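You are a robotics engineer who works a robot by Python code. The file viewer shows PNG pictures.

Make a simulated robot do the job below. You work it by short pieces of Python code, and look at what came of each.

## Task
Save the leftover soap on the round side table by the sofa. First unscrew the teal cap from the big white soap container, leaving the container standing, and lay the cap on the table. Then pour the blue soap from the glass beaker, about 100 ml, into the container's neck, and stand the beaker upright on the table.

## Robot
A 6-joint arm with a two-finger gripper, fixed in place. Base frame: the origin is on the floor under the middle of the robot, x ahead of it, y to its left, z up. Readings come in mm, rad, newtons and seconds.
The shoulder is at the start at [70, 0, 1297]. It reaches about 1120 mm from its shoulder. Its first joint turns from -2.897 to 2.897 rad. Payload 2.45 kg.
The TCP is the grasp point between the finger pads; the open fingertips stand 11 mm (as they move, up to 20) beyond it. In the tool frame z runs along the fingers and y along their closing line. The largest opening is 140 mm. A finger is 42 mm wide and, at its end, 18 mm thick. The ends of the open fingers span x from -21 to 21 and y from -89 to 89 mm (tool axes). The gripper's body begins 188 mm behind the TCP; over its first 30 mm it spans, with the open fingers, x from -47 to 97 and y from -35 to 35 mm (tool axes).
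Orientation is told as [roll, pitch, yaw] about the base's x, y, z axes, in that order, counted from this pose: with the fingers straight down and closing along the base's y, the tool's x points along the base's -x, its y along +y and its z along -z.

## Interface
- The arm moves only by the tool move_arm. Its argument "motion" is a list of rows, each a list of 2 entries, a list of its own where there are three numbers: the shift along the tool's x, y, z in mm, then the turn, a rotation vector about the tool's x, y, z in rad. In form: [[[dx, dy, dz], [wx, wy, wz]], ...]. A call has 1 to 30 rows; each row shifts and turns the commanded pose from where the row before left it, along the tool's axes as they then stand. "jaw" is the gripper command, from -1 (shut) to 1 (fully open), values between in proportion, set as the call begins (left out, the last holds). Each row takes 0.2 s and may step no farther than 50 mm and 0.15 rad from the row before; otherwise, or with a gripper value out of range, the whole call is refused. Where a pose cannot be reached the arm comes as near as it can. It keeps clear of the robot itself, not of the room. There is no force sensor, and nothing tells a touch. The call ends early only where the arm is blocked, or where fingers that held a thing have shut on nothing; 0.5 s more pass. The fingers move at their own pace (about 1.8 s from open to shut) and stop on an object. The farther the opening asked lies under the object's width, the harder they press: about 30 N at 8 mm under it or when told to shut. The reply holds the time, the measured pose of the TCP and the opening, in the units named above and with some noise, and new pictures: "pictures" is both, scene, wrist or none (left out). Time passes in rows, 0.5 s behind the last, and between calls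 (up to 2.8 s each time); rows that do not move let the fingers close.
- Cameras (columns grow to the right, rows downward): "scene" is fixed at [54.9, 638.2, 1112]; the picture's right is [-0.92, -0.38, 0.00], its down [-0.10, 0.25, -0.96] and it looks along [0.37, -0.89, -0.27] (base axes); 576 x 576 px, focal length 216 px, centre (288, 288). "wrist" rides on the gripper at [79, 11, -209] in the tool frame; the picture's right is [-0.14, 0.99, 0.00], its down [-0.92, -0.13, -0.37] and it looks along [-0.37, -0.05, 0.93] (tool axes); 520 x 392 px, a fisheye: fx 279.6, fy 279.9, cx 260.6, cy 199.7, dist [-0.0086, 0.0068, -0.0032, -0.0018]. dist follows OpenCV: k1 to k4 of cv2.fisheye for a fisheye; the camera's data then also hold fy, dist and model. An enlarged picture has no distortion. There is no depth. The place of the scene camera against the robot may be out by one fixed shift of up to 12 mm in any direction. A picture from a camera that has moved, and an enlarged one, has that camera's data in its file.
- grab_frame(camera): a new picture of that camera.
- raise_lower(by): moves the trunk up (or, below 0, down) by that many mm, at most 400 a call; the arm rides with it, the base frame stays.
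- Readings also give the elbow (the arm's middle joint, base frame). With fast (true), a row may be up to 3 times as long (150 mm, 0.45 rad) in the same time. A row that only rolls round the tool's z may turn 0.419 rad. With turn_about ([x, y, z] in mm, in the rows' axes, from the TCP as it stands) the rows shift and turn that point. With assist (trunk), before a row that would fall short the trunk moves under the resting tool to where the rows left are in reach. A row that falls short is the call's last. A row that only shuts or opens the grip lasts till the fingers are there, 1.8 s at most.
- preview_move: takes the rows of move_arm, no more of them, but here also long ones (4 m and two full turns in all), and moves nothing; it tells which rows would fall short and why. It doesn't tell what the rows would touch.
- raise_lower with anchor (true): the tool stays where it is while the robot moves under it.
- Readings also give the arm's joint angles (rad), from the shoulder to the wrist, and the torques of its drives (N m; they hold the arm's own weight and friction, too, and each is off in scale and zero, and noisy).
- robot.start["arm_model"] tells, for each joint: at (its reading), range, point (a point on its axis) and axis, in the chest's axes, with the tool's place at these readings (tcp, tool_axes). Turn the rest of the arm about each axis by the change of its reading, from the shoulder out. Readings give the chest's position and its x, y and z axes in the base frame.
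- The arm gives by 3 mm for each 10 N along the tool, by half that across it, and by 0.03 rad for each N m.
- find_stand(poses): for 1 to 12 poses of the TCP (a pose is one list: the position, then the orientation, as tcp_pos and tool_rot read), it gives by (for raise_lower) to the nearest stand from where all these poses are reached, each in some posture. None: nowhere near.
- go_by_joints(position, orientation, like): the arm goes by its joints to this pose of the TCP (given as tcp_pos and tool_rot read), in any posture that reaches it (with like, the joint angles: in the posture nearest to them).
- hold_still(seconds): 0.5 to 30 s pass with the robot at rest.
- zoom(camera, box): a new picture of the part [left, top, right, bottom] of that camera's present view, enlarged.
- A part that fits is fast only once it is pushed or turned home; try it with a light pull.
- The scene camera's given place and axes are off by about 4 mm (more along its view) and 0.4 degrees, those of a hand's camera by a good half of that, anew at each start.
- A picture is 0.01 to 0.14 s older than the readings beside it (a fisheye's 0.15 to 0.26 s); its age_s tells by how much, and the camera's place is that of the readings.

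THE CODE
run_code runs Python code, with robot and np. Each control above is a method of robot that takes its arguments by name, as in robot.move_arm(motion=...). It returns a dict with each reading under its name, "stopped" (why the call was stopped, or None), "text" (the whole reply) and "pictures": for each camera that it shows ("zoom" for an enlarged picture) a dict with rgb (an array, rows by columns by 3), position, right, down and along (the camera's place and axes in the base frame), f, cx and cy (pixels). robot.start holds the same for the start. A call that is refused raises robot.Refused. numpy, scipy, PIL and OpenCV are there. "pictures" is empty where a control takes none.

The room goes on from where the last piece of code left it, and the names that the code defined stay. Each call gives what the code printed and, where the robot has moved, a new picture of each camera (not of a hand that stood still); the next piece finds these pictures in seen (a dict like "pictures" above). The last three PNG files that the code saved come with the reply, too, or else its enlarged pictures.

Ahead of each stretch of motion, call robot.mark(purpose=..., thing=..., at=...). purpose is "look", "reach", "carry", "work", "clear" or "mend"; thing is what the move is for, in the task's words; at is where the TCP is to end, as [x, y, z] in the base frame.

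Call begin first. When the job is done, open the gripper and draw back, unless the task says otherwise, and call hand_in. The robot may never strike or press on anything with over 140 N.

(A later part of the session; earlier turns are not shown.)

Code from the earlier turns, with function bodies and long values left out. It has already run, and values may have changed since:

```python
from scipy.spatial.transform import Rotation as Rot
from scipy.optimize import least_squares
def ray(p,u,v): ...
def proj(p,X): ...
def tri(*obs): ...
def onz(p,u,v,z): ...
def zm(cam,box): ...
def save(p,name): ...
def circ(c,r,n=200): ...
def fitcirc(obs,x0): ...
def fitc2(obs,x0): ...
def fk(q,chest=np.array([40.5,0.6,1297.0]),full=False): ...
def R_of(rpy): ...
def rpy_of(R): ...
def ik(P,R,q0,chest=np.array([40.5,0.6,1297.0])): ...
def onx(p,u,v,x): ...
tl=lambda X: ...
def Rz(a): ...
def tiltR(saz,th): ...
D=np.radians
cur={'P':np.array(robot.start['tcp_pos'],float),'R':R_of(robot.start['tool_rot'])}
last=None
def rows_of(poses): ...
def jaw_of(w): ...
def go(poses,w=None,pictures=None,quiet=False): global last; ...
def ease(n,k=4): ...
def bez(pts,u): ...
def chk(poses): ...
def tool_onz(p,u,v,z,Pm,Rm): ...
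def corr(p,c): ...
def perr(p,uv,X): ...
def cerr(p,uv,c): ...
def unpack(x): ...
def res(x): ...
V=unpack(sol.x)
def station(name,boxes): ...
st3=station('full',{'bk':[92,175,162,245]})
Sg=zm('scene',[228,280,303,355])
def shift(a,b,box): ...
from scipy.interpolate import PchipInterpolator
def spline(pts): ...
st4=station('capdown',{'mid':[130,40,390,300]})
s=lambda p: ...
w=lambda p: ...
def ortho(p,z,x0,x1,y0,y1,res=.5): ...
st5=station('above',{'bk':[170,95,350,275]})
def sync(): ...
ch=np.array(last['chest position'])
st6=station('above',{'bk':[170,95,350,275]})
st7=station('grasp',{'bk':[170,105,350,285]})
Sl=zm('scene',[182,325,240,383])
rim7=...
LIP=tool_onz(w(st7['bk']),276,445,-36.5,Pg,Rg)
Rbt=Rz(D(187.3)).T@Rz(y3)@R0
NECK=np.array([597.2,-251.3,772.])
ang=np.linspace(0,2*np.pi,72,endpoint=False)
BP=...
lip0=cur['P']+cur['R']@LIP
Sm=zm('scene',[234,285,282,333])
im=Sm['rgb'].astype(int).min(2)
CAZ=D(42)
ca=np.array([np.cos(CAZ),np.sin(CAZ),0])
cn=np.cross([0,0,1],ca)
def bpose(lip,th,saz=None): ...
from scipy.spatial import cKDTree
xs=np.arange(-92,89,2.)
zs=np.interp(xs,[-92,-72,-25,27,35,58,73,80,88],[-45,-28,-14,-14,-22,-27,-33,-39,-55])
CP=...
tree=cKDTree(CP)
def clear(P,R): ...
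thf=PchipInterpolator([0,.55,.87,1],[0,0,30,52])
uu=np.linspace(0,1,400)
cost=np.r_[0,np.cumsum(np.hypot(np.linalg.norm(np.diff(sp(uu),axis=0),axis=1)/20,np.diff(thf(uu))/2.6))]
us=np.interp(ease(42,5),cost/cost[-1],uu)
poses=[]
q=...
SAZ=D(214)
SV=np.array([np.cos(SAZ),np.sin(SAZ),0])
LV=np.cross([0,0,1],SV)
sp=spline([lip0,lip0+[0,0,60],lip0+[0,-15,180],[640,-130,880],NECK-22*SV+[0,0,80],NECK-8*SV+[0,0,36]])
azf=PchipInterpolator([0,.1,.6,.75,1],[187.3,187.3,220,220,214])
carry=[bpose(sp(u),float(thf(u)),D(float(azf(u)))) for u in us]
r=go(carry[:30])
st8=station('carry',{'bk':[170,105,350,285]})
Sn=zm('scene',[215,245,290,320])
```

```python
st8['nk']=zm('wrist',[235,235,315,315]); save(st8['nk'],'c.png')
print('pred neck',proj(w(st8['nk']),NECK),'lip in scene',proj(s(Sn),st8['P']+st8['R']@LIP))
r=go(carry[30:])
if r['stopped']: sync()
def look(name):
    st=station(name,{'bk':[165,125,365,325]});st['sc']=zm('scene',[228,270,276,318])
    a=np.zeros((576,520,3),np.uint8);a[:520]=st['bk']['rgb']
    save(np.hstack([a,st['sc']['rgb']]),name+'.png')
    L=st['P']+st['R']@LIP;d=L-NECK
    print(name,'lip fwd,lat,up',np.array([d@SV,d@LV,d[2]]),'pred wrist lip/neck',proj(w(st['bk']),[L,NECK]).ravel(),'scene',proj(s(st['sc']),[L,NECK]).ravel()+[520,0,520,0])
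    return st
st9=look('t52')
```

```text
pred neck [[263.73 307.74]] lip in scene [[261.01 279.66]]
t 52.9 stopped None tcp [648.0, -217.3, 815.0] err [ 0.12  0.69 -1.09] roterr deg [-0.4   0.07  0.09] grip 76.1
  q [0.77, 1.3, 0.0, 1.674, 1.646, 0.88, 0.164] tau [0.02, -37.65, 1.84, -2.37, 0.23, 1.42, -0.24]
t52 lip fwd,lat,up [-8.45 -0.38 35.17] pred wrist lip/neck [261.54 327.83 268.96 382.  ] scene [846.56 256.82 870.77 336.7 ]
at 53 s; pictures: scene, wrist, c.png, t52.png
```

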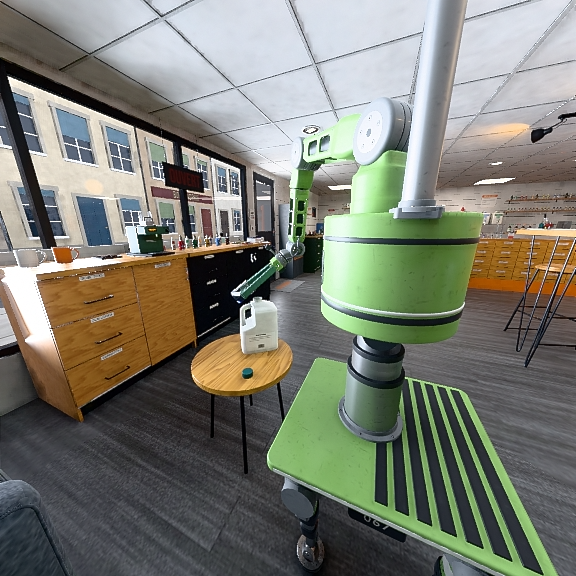

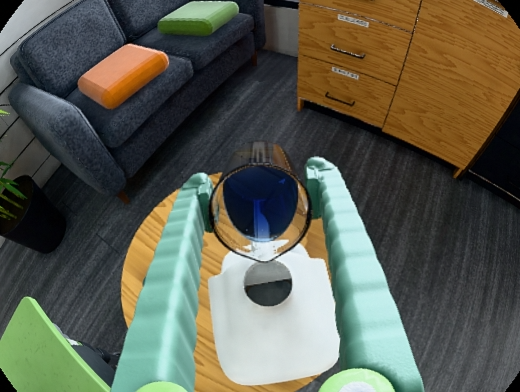

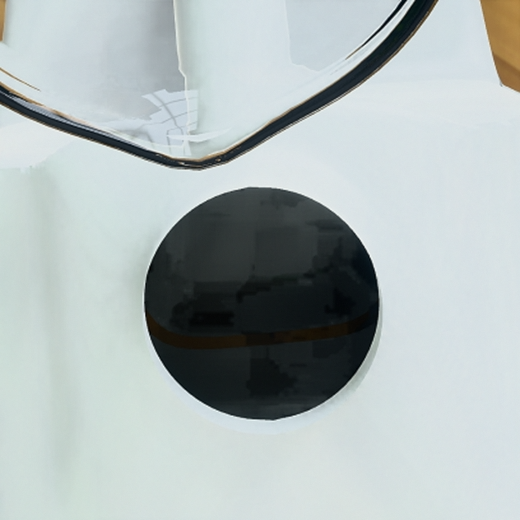

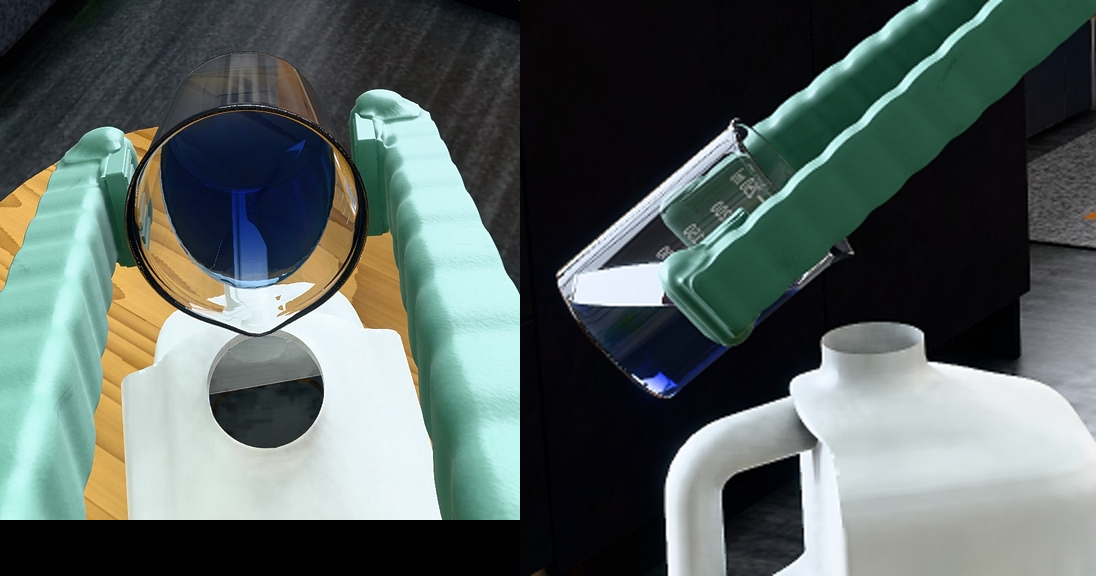

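```python
L=tri((w(st9['bk']),260,336),(s(st9['sc']),333,254));N=tri((w(st9['bk']),266.5,388),(s(st9['sc']),353,337.5))
d=L[0]-N[0];print(L,N,d@SV,d@LV,d[2])
for st in (st7,st8,st9): print(st['R'].T@(st['bk']['position']-st['P']),st['R'].T@st['bk']['along']*100)
t=zm('wrist',[170,105,350,285]);print(shift(st8['bk'],t,(170,165,340,215)),shift(st8['bk'],t,(200,415,330,450)))
save(np.hstack([st8['bk']['rgb'],t['rgb']]),'a.png')
# volume kept at a tilt
xx,yy=np.meshgrid(np.arange(-33,33,.25),np.arange(-33,33,.25));m=xx**2+yy**2<33**2
print([(th,round(np.clip(92-(37-xx[m])*np.tan(D(th)),0,None).sum()/16e3)) for th in (52,56,58,60,62,64,66,70,75,80,85)])
chk([bpose(NECK-6*SV+[0,0,h],th) for th,h in [(56,22),(60,14),(70,9),(80,8),(90,8),(100,8),(108,8)]])
```

```text
(array([ 601.3, -247.3,  808.3]), [0.1, 0.1]) (array([ 595.5, -251.3,  771.7]), [0.5, 0.5]) -7.0451895347021924 -0.07283145008986214 36.59999999999991
[  79.46    9.66 -207.71] [-36.52  -4.97  92.97]
[  78.66    9.59 -208.81] [-36.49  -5.15  92.96]
[  77.49    9.15 -209.97] [-36.28  -5.12  93.04]
(0, 0, 0.7) (0, 0, 0.85)
[(52, 153), (56, 128), (58, 116), (60, 104), (62, 92), (64, 81), (66, 70), (70, 50), (75, 29), (80, 12), (85, 2)]
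n 7 max step 10.692271225376587 0.17453292519943314
every row is in reach
at 53 s; pictures: scene, wrist, a.png
```

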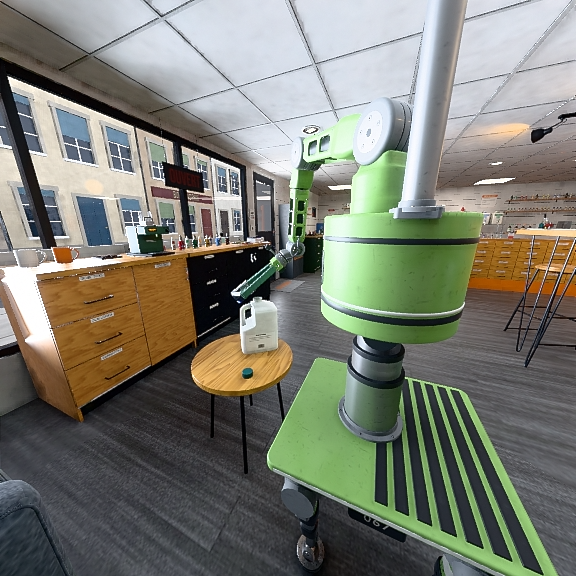

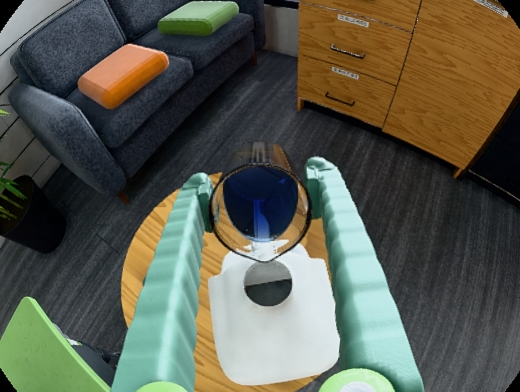

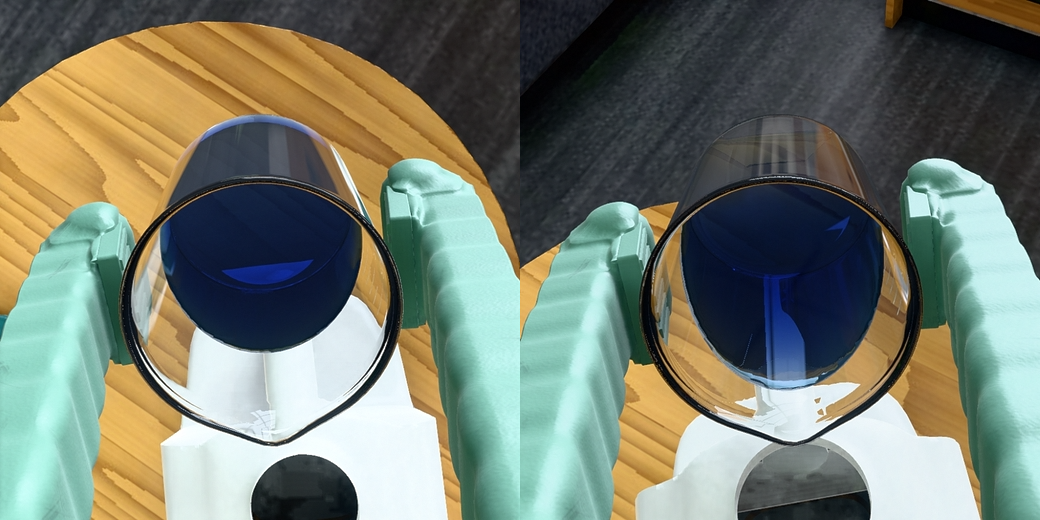

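```python
hf=PchipInterpolator([52,56,60,65,70,80,110],[36,23,15,11.5,9.5,8,8])
def pour(th,fw=-6): return bpose(NECK+fw*SV+[0,0,float(hf(th))],th)
robot.mark(purpose='work',thing='blue soap',at=pour(105)[0].tolist())
ths=[52.7,54,55.4,56.7,57.8,58.7,59.4,60]+list(np.arange(60.35,64.3,.35))
r=go([pour(t,np.interp(t,[52,58],[-8,-6])) for t in ths])
st10=look('t64')
```

```text
t 57.3 stopped None tcp [645.2, -218.4, 802.7] err [ 1.38  2.33 -0.25] roterr deg [-0.36 -0.12  0.08] grip 76.1
  q [0.845, 1.457, 0.0, 1.552, 1.639, 1.103, 0.096] tau [1.33, -33.66, 1.82, -1.38, 0.04, -0.74, -0.17]
t64 lip fwd,lat,up [-8.41 -0.96 11.75] pred wrist lip/neck [257.81 334.81 264.64 376.79] scene [849.18 311.63 870.77 336.7 ]
at 58 s; pictures: scene, wrist, t64.png
```

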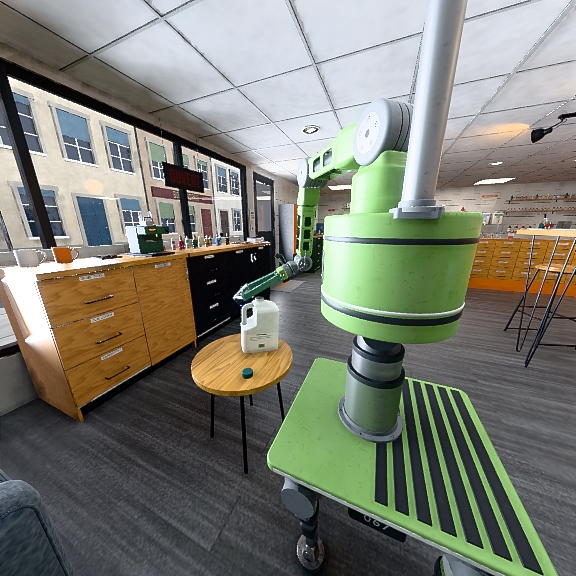

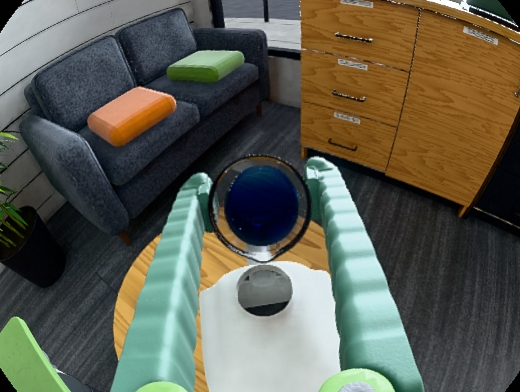

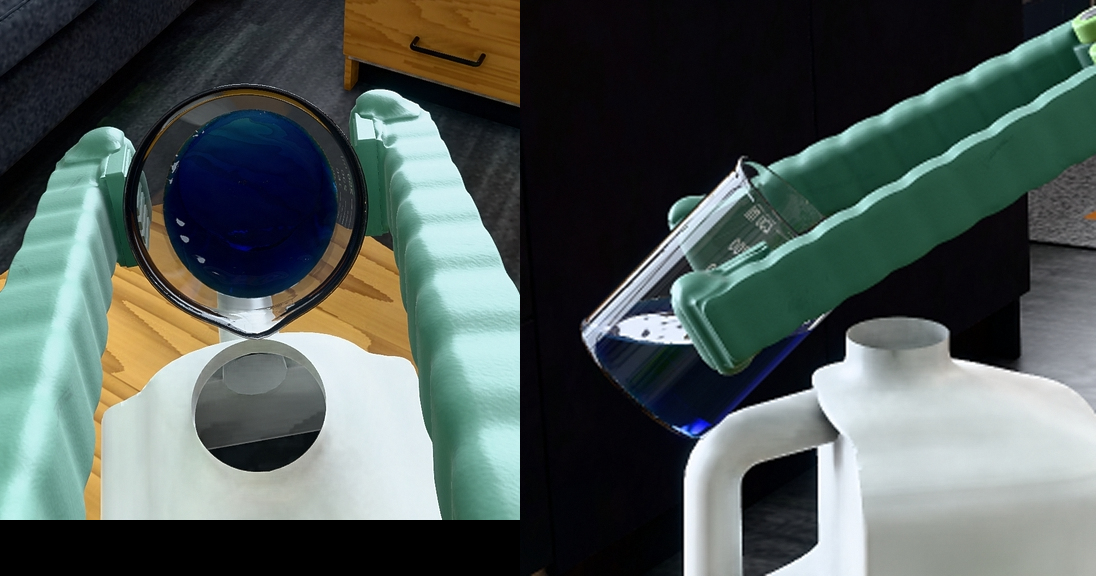

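```python
So=zm('scene',[228,280,303,355]); save(np.hstack([Sg['rgb'],So['rgb']]),'a.png')
print('barcode',shift(Sg,So,(215,480,300,540)),'shoulder',shift(Sg,So,(280,150,385,260)))
Sp=zm('scene',[230,285,266,321]); save(Sp,'b.png')
```

```text
barcode (3, -2, 0.92) shoulder (9, -2, 0.96)
at 58 s; pictures: a.png, b.png
```

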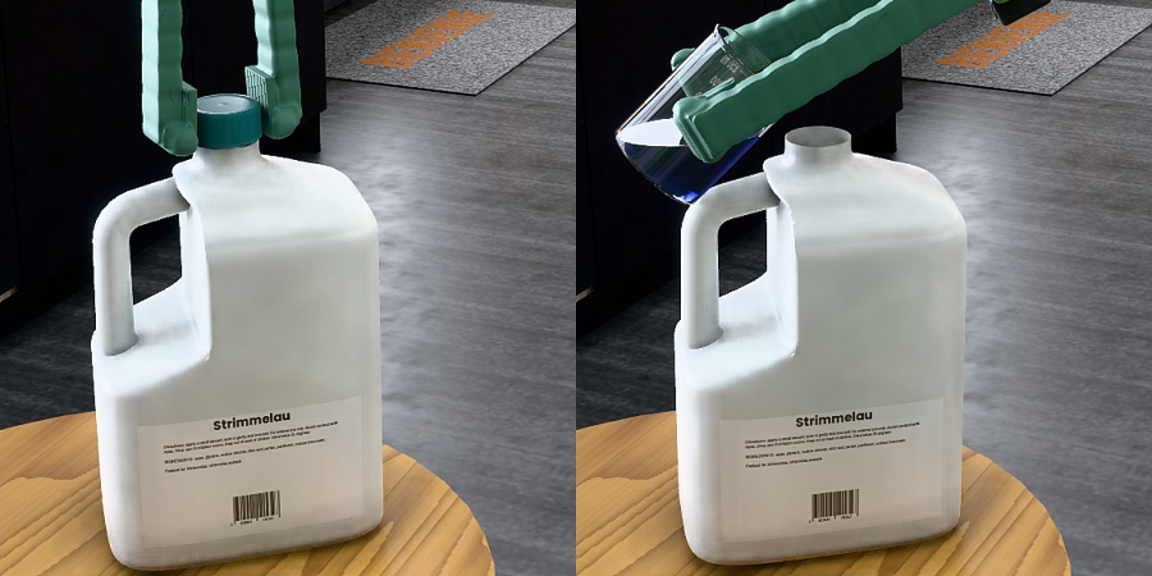

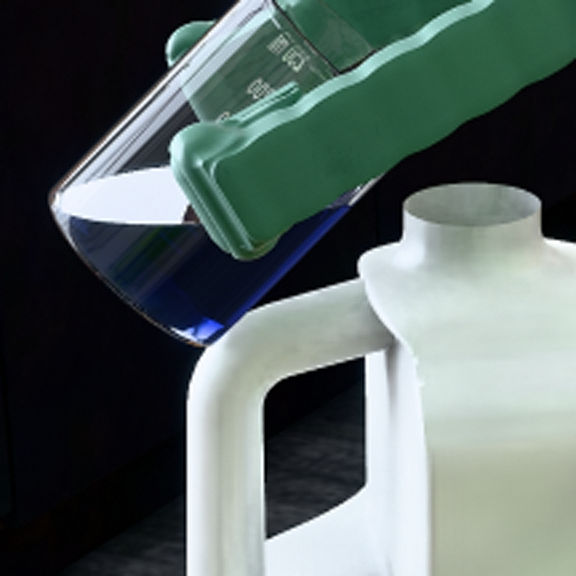

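```python
A=cur['P'].copy();RA=cur['R'].copy()
E=A-14*SV+[0,0,34]
robot.mark(purpose='mend',thing='glass beaker',at=E.tolist())
r=go([(A+(E-A)*u,tiltR(SAZ,-D(4)*u*u)@RA) for u in (.04,.1,.17,.24,.32,.41,.52,.66,.82,1)])
st11=look('back')
So=zm('scene',[228,280,303,355]); save(np.hstack([Sg['rgb'],So['rgb']]),'a.png')
print('barcode',shift(Sg,So,(215,480,300,540)),'shoulder',shift(Sg,So,(280,150,385,260)))
Wg=zm('wrist',[150,140,380,370]); save(Wg,'b.png')
```

```text
t 60.3 stopped None tcp [654.9, -210.6, 834.9] err [-0.52  2.3  -2.05] roterr deg [-0.25 -0.06 -0.26] grip 76.1
  q [0.801, 1.337, 0.0, 1.658, 1.667, 1.028, 0.12] tau [0.32, -36.87, 1.77, -2.61, 0.13, 1.63, -0.14]
back lip fwd,lat,up [-19.62  -2.36  47.46] pred wrist lip/neck [257.36 330.34 275.94 441.07] scene [817.78 230.83 870.77 336.7 ]
barcode (0, 0, 0.96) shoulder (1, 0, 0.99)
at 60 s; pictures: scene, wrist, back.png, a.png, b.png
```

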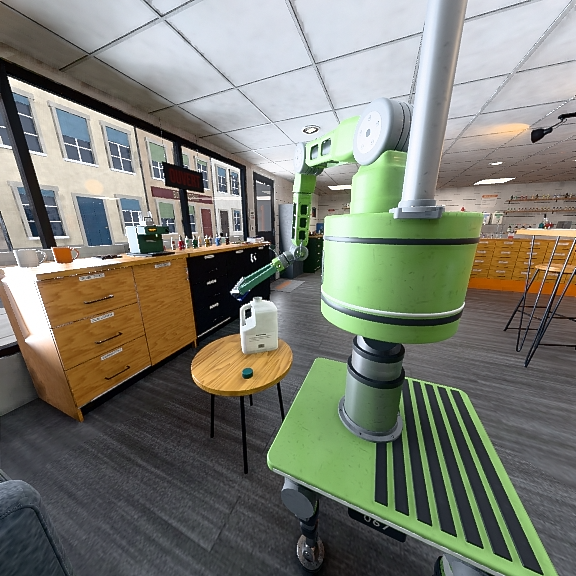

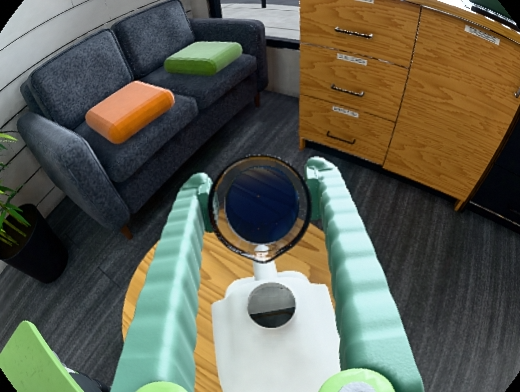

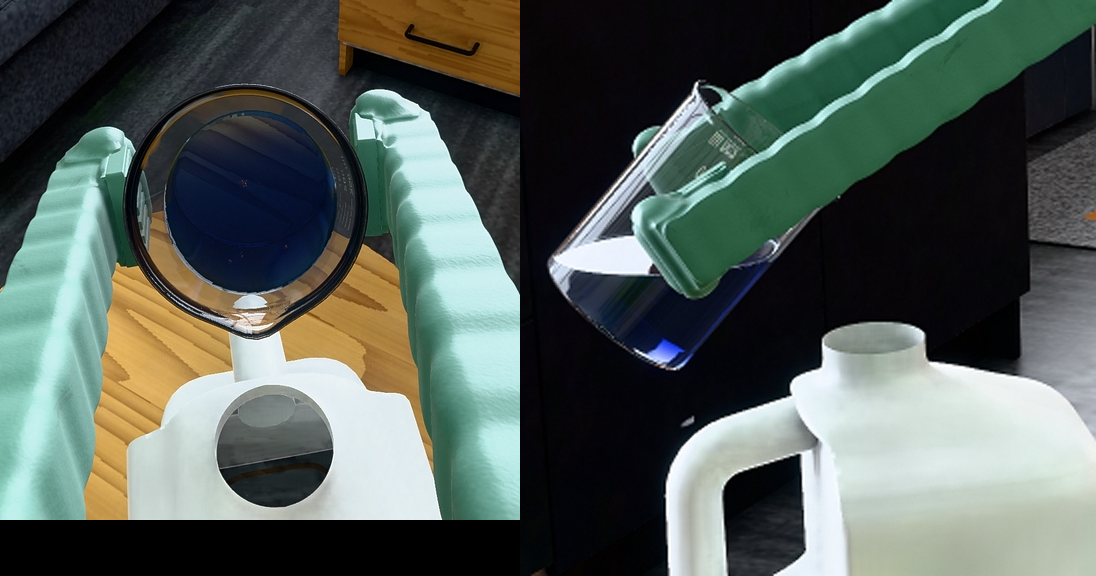

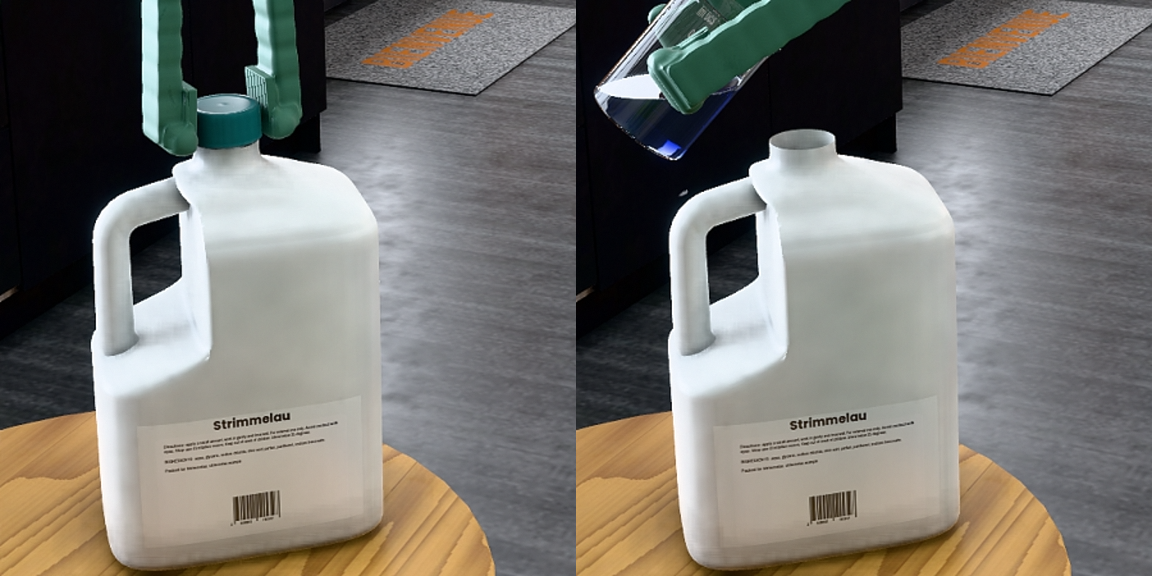

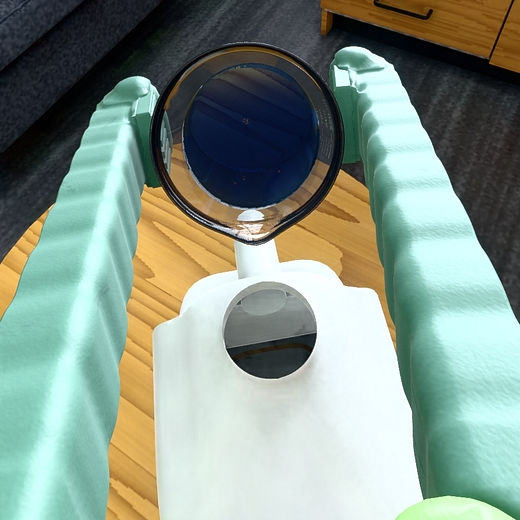

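```python
# wrist camera in the tool frame, averaged over stations
def toolcam(p):
    sts=[(st,st['bk']) for st in (st3,st4,st5,st6,st7,st8,st9,st10,st11)];q=dict(p)
    q['position']=np.mean([st['R'].T@(c['position']-st['P']) for st,c in sts],0)
    for k in ('right','down','along'): q[k]=np.mean([st['R'].T@c[k] for st,c in sts],0)
    return corr(q,V['cw'])
tg=toolcam(Wg)
for xt in (-12,-18):
    print(xt,[onx(tg,u,v,xt)[1:].round(1).tolist() for u,v in [(362,170),(369,200),(376,235),(383,280),(393,330),(402,385),(413,440)]])
    print(xt,[onx(tg,u,v,xt)[1:].round(1).tolist() for u,v in [(141,200),(138,245),(133,285),(127,330),(121,380),(115,430)]])
def fit_inhand(st,rimW,silS,x0):
    tc=toolcam(st['bk']);sc=s(st['sc'])
    def f(x):
        c=x[:3];a=Rot.from_rotvec([x[3],x[4],0]).apply([0,0,1]);e=[]
        for uv in rimW:
            o,d=ray(tc,*uv);X=o+d*((c-o)@a)/(d@a);e.append(np.linalg.norm(X-c)-35.55)
        for uv in silS:
            o,d=ray(sc,*uv);o=st['R'].T@(o-st['P'])+[x[6],0,0];d=st['R'].T@d;n=np.cross(d,a);e.append(abs((c-o)@n)/np.linalg.norm(n)-x[5])
        return np.r_[e,x[6]/3]
    r=least_squares(f,x0);return r.x,r.fun
Sq=zm('scene',[228,273,260,305]);save(Sq,'a.png')
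Wh=zm('wrist',[200,145,320,270]);save(Wh,'b.png')
save(zm('scene',[236,298,250,312]),'c.png')
x,e=fit_inhand(st11,[(124,208),(133,160),(165,112),(205,90),(245,83),(295,93),(338,125),(362,170),(368,210),(358,255),(335,292),(135,258),(163,297)],[(29,260),(172,95),(165,362),(285,222)],[3,0,-36,0,.3,34.5,0])
print(x,np.degrees(x[3:5]),e)
```

```text
-12 [[39.9, -39.7], [37.7, -61.0], [35.3, -80.7], [32.4, -100.5], [30.4, -117.5], [28.2, -132.0], [26.9, -143.5]]
-12 [[-42.2, -41.5], [-37.4, -70.9], [-35.0, -90.6], [-32.9, -107.9], [-30.9, -123.2], [-29.3, -135.3]]
-18 [[42.0, -28.4], [39.6, -51.1], [37.0, -72.2], [33.9, -93.2], [31.8, -111.4], [29.5, -126.9], [28.1, -139.2]]
-18 [[-45.6, -30.2], [-40.6, -61.7], [-37.9, -82.7], [-35.7, -101.2], [-33.6, -117.5], [-31.9, -130.4]]
[  8.1    0.07 -50.89  -0.     0.26  35.29  15.64] [-0.16 14.85] [ -3.66  -2.25   1.35   2.87   3.36   2.4   -0.22  -2.71  -2.75  -0.29   4.24  -1.72   2.84 -23.42  -1.2   31.87  -7.26   5.21]
at 60 s; pictures: a.png, b.png, c.png
```

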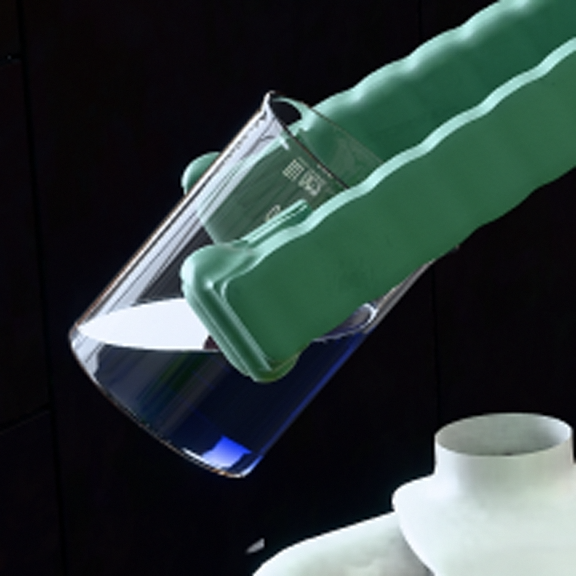

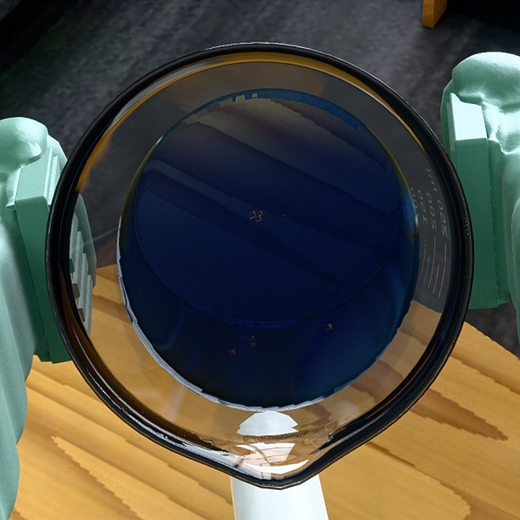

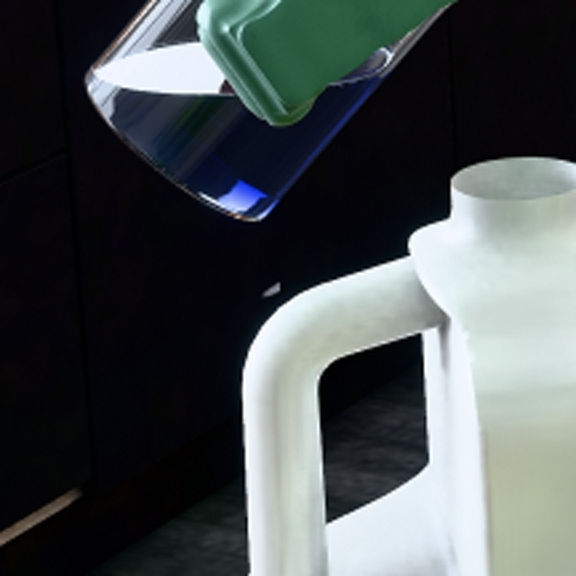

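```python
st11b=dict(st11,bk=Wh,sc=Sq)
rimH=[(46,255),(56,190),(95,122),(160,66),(215,46),(260,42),(320,53),(390,92),(440,150),(467,205),(474,255),(465,315),(437,368),(55,320),(85,382)]
x,e=fit_inhand(st11b,rimH,[(78,321),(255,120),(262,456),(415,283)],[3,0,-36,0,-.3,34.5,0])
print(x,np.degrees(x[3:5]),e);XH=x
x,e=fit_inhand(dict(st9,bk=t),rim7,[(45,265),(205,133),(160,390),(305,270)],[0,0,-36,0,0,34.5,0])
print(x,np.degrees(x[3:5]),e)
th_=toolcam(Wh)
def onzt(p,u,v,z): return onz(p,u,v,z)
print('pads',[onzt(th_,u,v,-24.4) for u,v in [(43,198),(455,141)]])
t7=toolcam(st7['bk']);print([onzt(t7,u,v,-24.4) for u,v in [(118,257),(388,221)]])
```

```text
[  3.63  -0.76 -35.41   0.01  -0.3   33.99   1.15] [  0.67 -17.17] [-0.18 -0.1  -0.32  0.2   0.32  0.28 -0.01 -0.35 -0.42  0.25  0.36  0.22 -0.45 -0.    0.25  0.06 -0.13  0.06  0.01  0.38]
[ -0.66  -0.6  -37.9   -0.01   0.    34.15   1.42] [-0.54  0.03] [-0.06 -0.24  0.13  0.02  0.14  0.06  0.27 -0.11 -0.32  0.14  0.15  0.2  -0.01  0.12 -0.2   0.04  0.05  0.47]
pads [array([ 15.56, -36.57, -24.4 ]), array([ 15.93,  34.93, -24.4 ])]
[array([ 15.09, -36.12, -24.4 ]), array([ 15.11,  34.44, -24.4 ])]
at 60 s; pictures: none, as the robot has not moved
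```

```python
Ry=lambda a:Rot.from_rotvec([0,a,0]).as_matrix()
RIMC=np.array([3.6,-.7,-36.])
def bpose2(c,th,saz):
    R=tiltR(D(saz),D(th))@Rz(D(saz))@Rbt@Ry(D(17.2));return (np.array(c)-R@RIMC,R)
c0=cur['P']+cur['R']@RIMC;a0=cur['R']@Ry(D(-17.2))@[0,0,1];th0=np.degrees(np.arccos(-a0[2]));print(c0,th0)
cE=np.array([690,1,596.5])
sp=spline([c0,[660,-165,872],[682,-70,850],[690,-5,750],[690,1,680],cE+[0,0,12]])
thf2=PchipInterpolator([0,.45,1],[th0,0,0]);azf2=PchipInterpolator([0,.35,1],[214,238,238])
cost=np.r_[0,np.cumsum(np.hypot(np.linalg.norm(np.diff(sp(uu),axis=0),axis=1)/22,np.diff(thf2(uu))/3.5))]
us2=np.interp(ease(30,5),cost/cost[-1],uu);q=np.array(last['joint angles']);poses=[]
BP2=np.r_[(BP[:72*49]-[0,0,-37])@Ry(D(-17.2)).T+RIMC,BP[72*49:]]
for u in us2:
    P,R=bpose2(sp(u),float(thf2(u)),float(azf2(u)));poses.append((P,R));q,e=ik(P,R,q,ch)
    print(sp(u).round(),round(float(thf2(u))),np.degrees(q).round(),round(tree.query(P+BP2@R.T)[0].min()))
chk(poses)
```

```text
[ 630.51 -228.66  857.93] 43.02103493815409
[ 631. -227.  859.] 42 [46. 76.  0. 94. 93. 59.  9.] 26
[ 633. -224.  860.] 41 [45. 76.  0. 94. 92. 57. 10.] 27
[ 636. -218.  862.] 39 [44. 74.  0. 94. 91. 55. 12.] 29
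[ 640. -211.  864.] 37 [42. 73.  0. 94. 89. 53. 14.] 31
[ 644. -203.  867.] 33 [41. 71.  0. 94. 86. 50. 17.] 34
[ 649. -194.  869.] 30 [39. 70.  0. 94. 83. 47. 20.] 37
[ 653. -184.  871.] 27 [37. 69.  0. 94. 80. 45. 23.] 39
[ 657. -175.  872.] 24 [34. 68.  0. 94. 76. 42. 27.] 42
[ 660. -165.  872.] 21 [32. 67.  0. 93. 72. 40. 31.] 44
[ 663. -155.  872.] 18 [30. 66.  0. 93. 68. 38. 35.] 46
[ 666. -143.  871.] 15 [28. 65.  0. 93. 64. 36. 39.] 49
[ 670. -131.  869.] 12 [25. 65.  0. 92. 60. 34. 44.] 52
[ 673. -118.  866.] 9 [23. 64.  0. 92. 55. 32. 48.] 55
[ 676. -104.  862.] 6 [20. 64.  0. 91. 51. 30. 53.] 60
[679. -89. 858.] 4 [18. 64.  0. 91. 47. 28. 59.] 65
[682. -73. 851.] 1 [15. 65.  0. 91. 44. 26. 64.] 72
[684. -56. 840.] 0 [13. 66.  0. 90. 42. 25. 68.] 80
[686. -40. 824.] 0 [12. 68.  0. 89. 44. 24. 67.] 90
[688. -27. 806.] 0 [10. 70.  0. 88. 46. 23. 67.] 101
[689. -17. 786.] 0 [ 9. 72.  0. 86. 48. 22. 66.] 112
[690.  -9. 765.] 0 [ 8. 75.  0. 84. 49. 21. 65.] 119
[690.  -4. 743.] 0 [ 8. 78.  0. 82. 50. 21. 64.] 123
[690.  -1. 721.] 0 [ 8. 81.  0. 79. 51. 21. 63.] 126
[690.   0. 698.] 0 [ 8. 84.  0. 77. 52. 20. 63.] 123
[690.   1. 676.] 0 [ 7. 87.  0. 73. 52. 21. 63.] 107
[690.   1. 653.] 0 [ 7. 90.  0. 70. 51. 21. 64.] 93
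[690.   1. 635.] 0 [ 7. 93.  0. 67. 50. 21. 65.] 85
[690.   1. 622.] 0 [ 7. 95.  0. 64. 49. 21. 65.] 79
[690.   1. 613.] 0 [ 7. 96.  0. 63. 49. 21. 66.] 76
[690.   1. 608.] 0 [ 7. 97.  0. 62. 48. 22. 67.] 74
n 30 max step 22.499758925101553 0.06782033981468455
every row is in reach
at 60 s; pictures: scene, wrist
```

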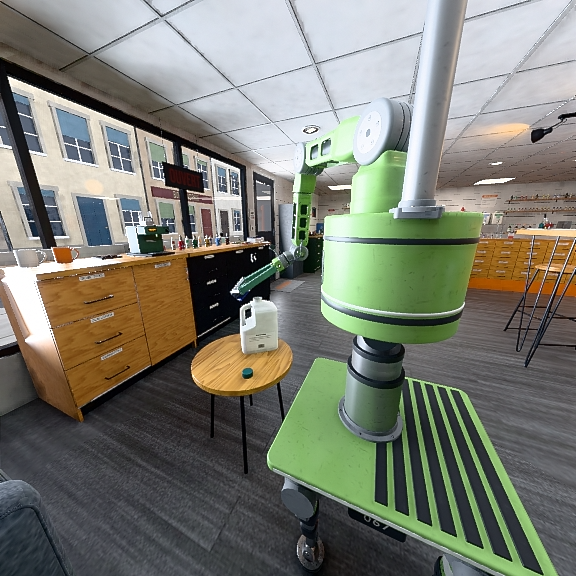

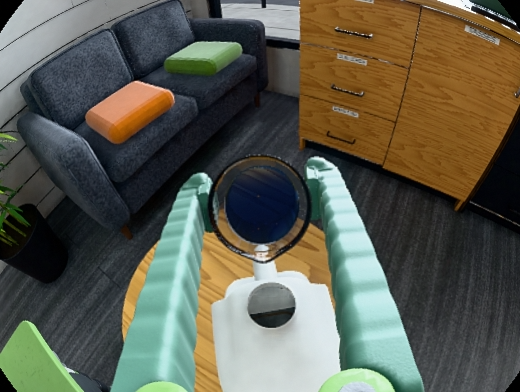

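```python
PE,RE=bpose2(cE,0,238)
robot.mark(purpose='mend',thing='glass beaker',at=PE.tolist())
r=go(poses)
if r['stopped']: sync()
Wi=zm('wrist',[200,145,320,270]);save(np.hstack([Wh['rgb'],Wi['rgb']]),'a.png')
Sr=zm('scene',[182,325,240,383]); save(np.hstack([Sl['rgb'],Sr['rgb']]),'b.png')
print(np.array(last['tcp_pos'])+R_of(last['tool_rot'])@RIMC)
```

```text
t 66.7 stopped None tcp [694.0, 6.6, 571.4] err [-0.15 -0.33 -1.65] roterr deg [-0.16 -0.03  0.14] grip 76.1
  q [0.129, 1.693, 0.0, 1.084, 0.852, 0.372, 1.152] tau [0.31, -40.34, 1.9, -3.84, 0.2, -0.14, -0.19]
[689.84   0.76 606.87]
at 67 s; pictures: scene, wrist, a.png, b.png
```

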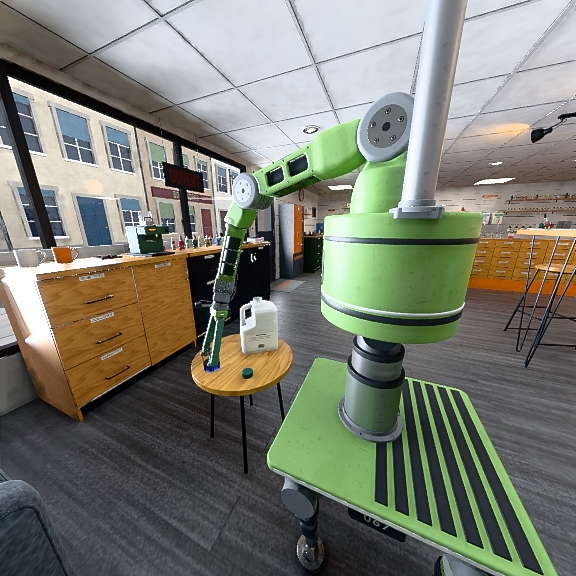

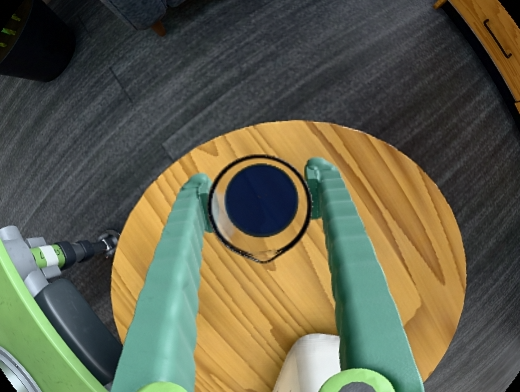

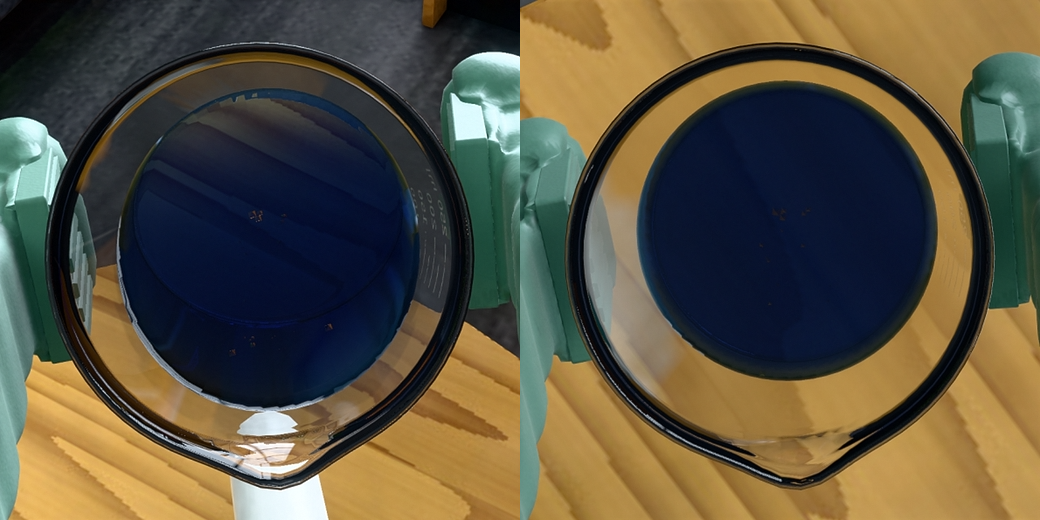

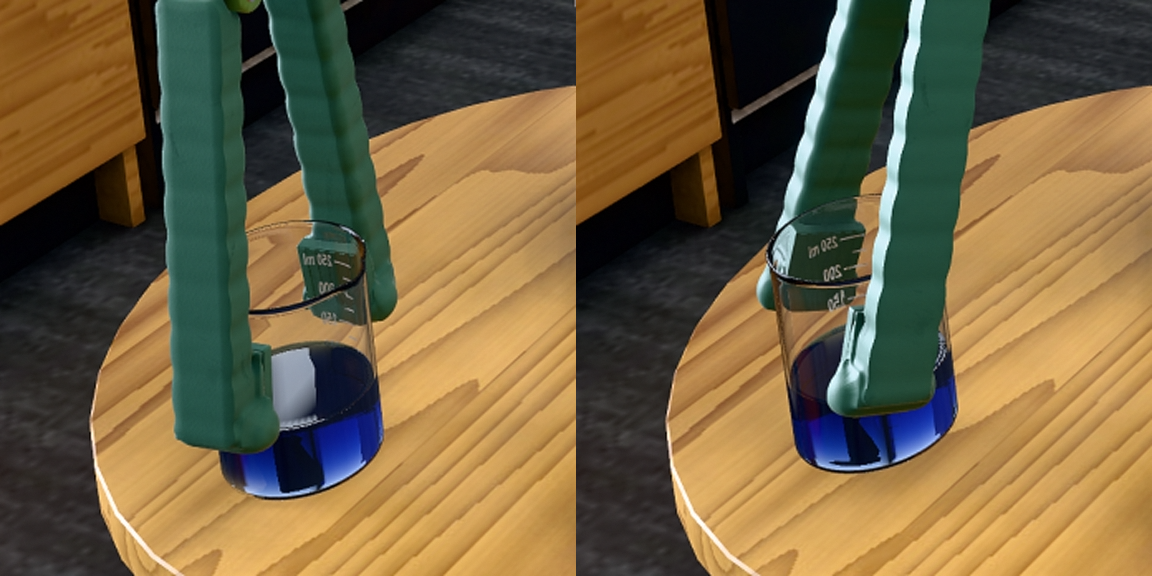

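```python
r=go([bpose2(cE+[0,0,d],0,238) for d in (8,4,1.3,-.3)])
print(np.array(last['tcp_pos'])+R_of(last['tool_rot'])@RIMC)
r=go([(cur['P'],cur['R'])],w=92)
BK2=np.array([690.4,1,534.]);R2=Rz(D(238))@Rbt
A=cur['P'].copy()
robot.mark(purpose='mend',thing='glass beaker',at=BK2.tolist())
r=go([(A+(BK2-A)*u,R2@Ry(D(17.2)*(1-u))) for u in ease(10,2)])
if r['stopped']: sync()
st12=station('regrasp',{'bk':[160,125,360,325]}); save(st12['bk'],'a.png')
Sr=zm('scene',[182,325,240,383]); save(Sr,'b.png')
```

```text
t 67.7 stopped None tcp [694.1, 7.4, 559.2] err [-0.05  0.47 -1.55] roterr deg [ 0.01 -0.07  0.05] grip 76.1
  q [0.129, 1.728, 0.0, 1.038, 0.834, 0.379, 1.173] tau [0.59, -39.68, 1.81, -3.82, 0.17, -0.11, -0.15]
[689.91   1.46 594.65]
t 68.7 stopped None tcp [694.5, 7.6, 560.3] err [ 0.35  0.67 -0.45] roterr deg [-0.04 -0.17  0.01] grip 92.4
  q [0.129, 1.726, 0.0, 1.04, 0.838, 0.375, 1.171] tau [0.14, -38.35, 1.9, -3.66, 0.04, -0.09, -0.18]
t 71.1 stopped None tcp [691.6, 1.2, 531.4] err [ 1.2  0.2 -2.6] roterr deg [-0.2   0.11  0.18] grip 92.4
  q [-0.002, 1.848, 0.0, 0.75, -0.003, 0.546, 2.089] tau [-0.12, -39.36, 1.73, -4.46, -0.03, -0.38, -0.2]
at 71 s; pictures: scene, wrist, a.png, b.png
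```

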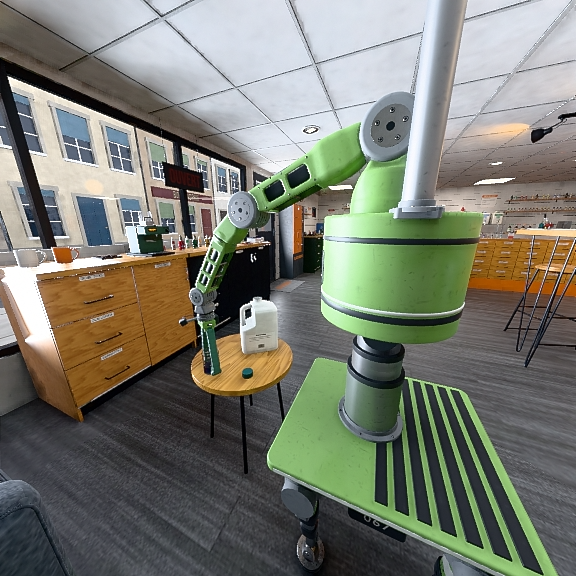

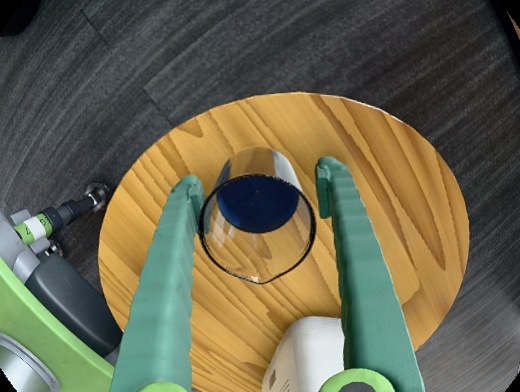

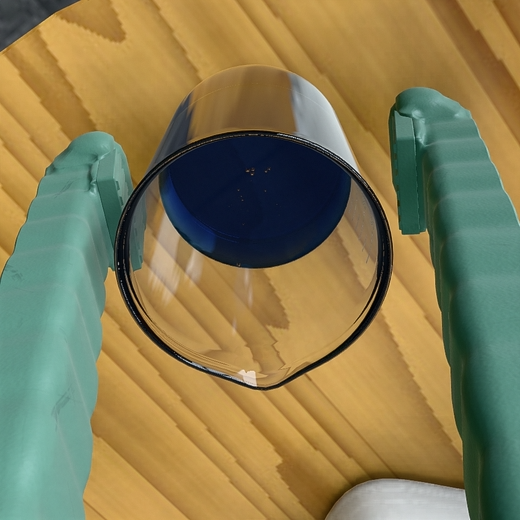

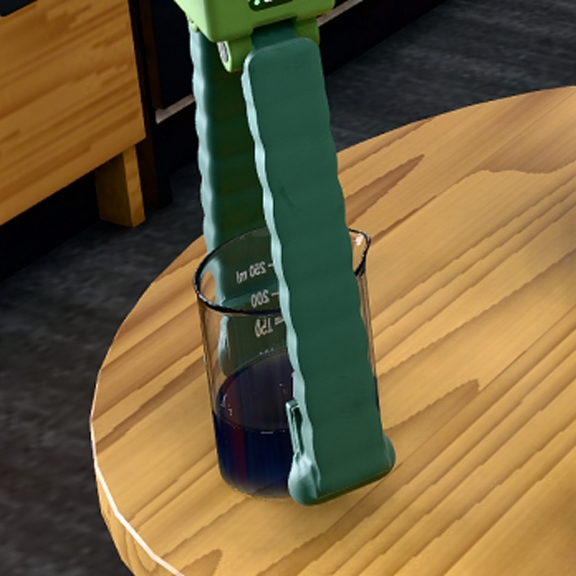

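```python
rim12=[(113,258),(122,213),(150,170),(195,141),(250,130),(305,138),(355,168),(385,210),(394,257),(386,300),(362,337),(122,303),(150,342)]
tc=toolcam(st12['bk'])
for z in (-66,-64,-62):
    X=np.array([onz(tc,u,v,z)[:2] for u,v in rim12]);rr=least_squares(lambda x:np.hypot(*(X-x[:2]).T)-x[2],[0,0,35]);print(z,rr.x)
    if z==-64: o12=rr.x[:2]+[0,.7]
BK2=BK2+R2@np.r_[np.clip(o12,-3,3),0]
r=go([(BK2,R2),(BK2,R2)],w=0)
st13=station('regrasp2',{'bk':[160,125,360,325]}); save(st13['bk'],'a.png')
Wj=zm('wrist',[185,140,340,295]); save(Wj,'b.png')
```

```text
-66 [ 1.34 -2.32 34.96]
-64 [ 0.28 -2.48 35.45]
-62 [-0.79 -2.65 35.95]
t 72.4 stopped None tcp [689.5, 2.5, 533.9] err [ 0.52  0.38 -0.1 ] roterr deg [-0.22 -0.27 -0.22] grip 75.5
  q [-0.005, 1.838, 0.0, 0.775, -0.007, 0.527, 2.101] tau [0.3, -37.9, 1.79, -4.27, 0.06, -0.21, -0.24]
at 72 s; pictures: scene, wrist, a.png, b.png
```

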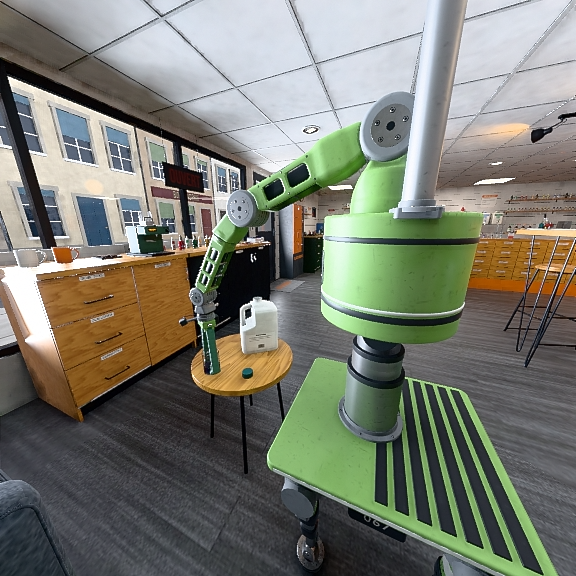

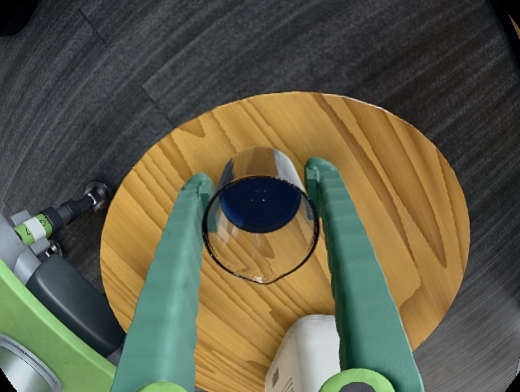

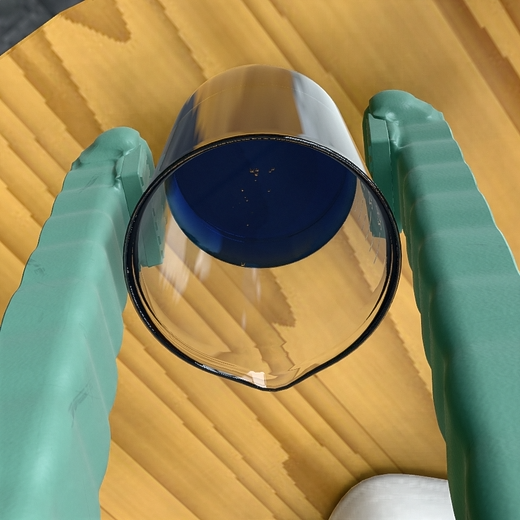

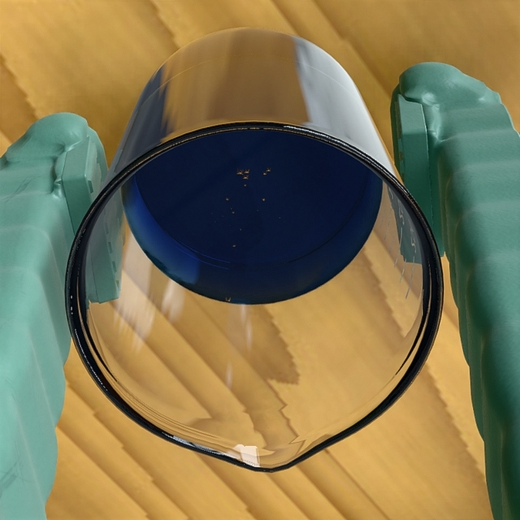

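```python
rim13=[(64,285),(75,231),(110,175),(170,135),(245,121),(320,132),(385,170),(430,228),(444,290),(433,345),(402,395),(78,350),(115,401)]
tc=toolcam(Wj)
for z in (-65,-63.5,-62):
    X=np.array([onz(tc,u,v,z)[:2] for u,v in rim13]);rr=least_squares(lambda x:np.hypot(*(X-x[:2]).T)-x[2],[0,0,35]);spt=onz(tc,272,472,z+.5);print(z,rr.x,spt,np.degrees(np.arctan2(*(spt[:2]-rr.x[:2])[::-1])))
LIP=onz(tc,272,472,-62.5)
BP[:72*49,2]-=26
lip0=cur['P']+cur['R']@LIP;print(lip0)
sp=spline([lip0,lip0+[0,0,60],lip0+[0,-10,180],[645,-130,880],NECK-22*SV+[0,0,82],NECK-7*SV+[0,0,38]])
thf=PchipInterpolator([0,.55,.87,1],[0,0,30,52]);azf=PchipInterpolator([0,.3,.8,1],[238,238,221,214])
cost=np.r_[0,np.cumsum(np.hypot(np.linalg.norm(np.diff(sp(uu),axis=0),axis=1)/20,np.diff(thf(uu))/2.6))]
us=np.interp(ease(38,5),cost/cost[-1],uu)
carry=[bpose(sp(u),float(thf(u)),D(float(azf(u)))) for u in us]
q=np.array(last['joint angles']);Q=[]
for P,R in carry: q,e=ik(P,R,q,ch);Q.append(q)
Q=np.degrees(Q);cl=[round(clear(*p)) for p in carry];print(Q[:,5].min(),abs(np.diff(Q,axis=0)).max(0),cl)
print([(t_,round(clear(*pour(t_)),1)) for t_ in (56,60,65,70,80,90,100,105,110)])
assert min(cl)>15 and Q[:,5].min()>18
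robot.mark(purpose='carry',thing='glass beaker',at=carry[-1][0].tolist())
r=go(carry[:28])
if r['stopped']: sync()
else:
    Wk=zm('wrist',[185,140,340,295]);sh=shift(Wj,Wk,(150,110,350,160));print(sh)
    if abs(sh[1])<4: r=go(carry[28:])
st14=look('t52b')
Wk=zm('wrist',[185,140,340,295]);save(np.hstack([Wj['rgb'],Wk['rgb']]),'a.png')
```

```text
-65 [ 0.52 -0.39 34.73] [-38.44  -2.09 -64.5 ] -177.50444811259428
-63.5 [-0.29 -0.5  35.1 ] [-39.65  -2.21 -63.  ] -177.50478397669022
-62 [-1.09 -0.6  35.47] [-40.86  -2.33 -61.5 ] -177.5051129719715
[667.32 -31.65 596.5 ]
21.496541159107124 [2.06 3.49 0.   4.35 7.53 2.7  8.37] [118, 119, 121, 127, 129, 128, 127, 125, 123, 120, 116, 107, 97, 89, 83, 78, 75, 72, 68, 65, 61, 57, 54, 50, 48, 45, 43, 41, 39, 38, 36, 33, 30, 26, 23, 21, 20, 20]
[(56, np.float64(13.2)), (60, np.float64(9.7)), (65, np.float64(8.3)), (70, np.float64(8.2)), (80, np.float64(9.8)), (90, np.float64(12.7)), (100, np.float64(15.3)), (105, np.float64(16.5)), (110, np.float64(10.2))]
t 78.4 stopped None tcp [670.5, -192.4, 825.0] err [-0.9  -0.38 -0.89] roterr deg [ 0.08 -0.01 -0.2 ] grip 75.5
  q [0.553, 1.136, 0.0, 1.672, 1.33, 0.513, 0.634] tau [-0.21, -39.04, 1.59, -3.59, 0.21, 0.52, -0.17]
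(-2, 2, 0.66)
t 80.7 stopped None tcp [666.1, -206.4, 802.1] err [ 1.52  0.03 -1.03] roterr deg [-0.28 -0.13  0.16] grip 75.5
  q [0.73, 1.333, 0.0, 1.634, 1.679, 0.873, 0.173] tau [-0.14, -38.91, 2.03, -2.53, 0.24, 1.25, -0.18]
t52b lip fwd,lat,up [-8.28  0.99 37.03] pred wrist lip/neck [259.11 388.91 263.52 442.6 ] scene [846.6  251.5  870.77 336.7 ]
at 81 s; pictures: scene, wrist, t52b.png, a.png
```

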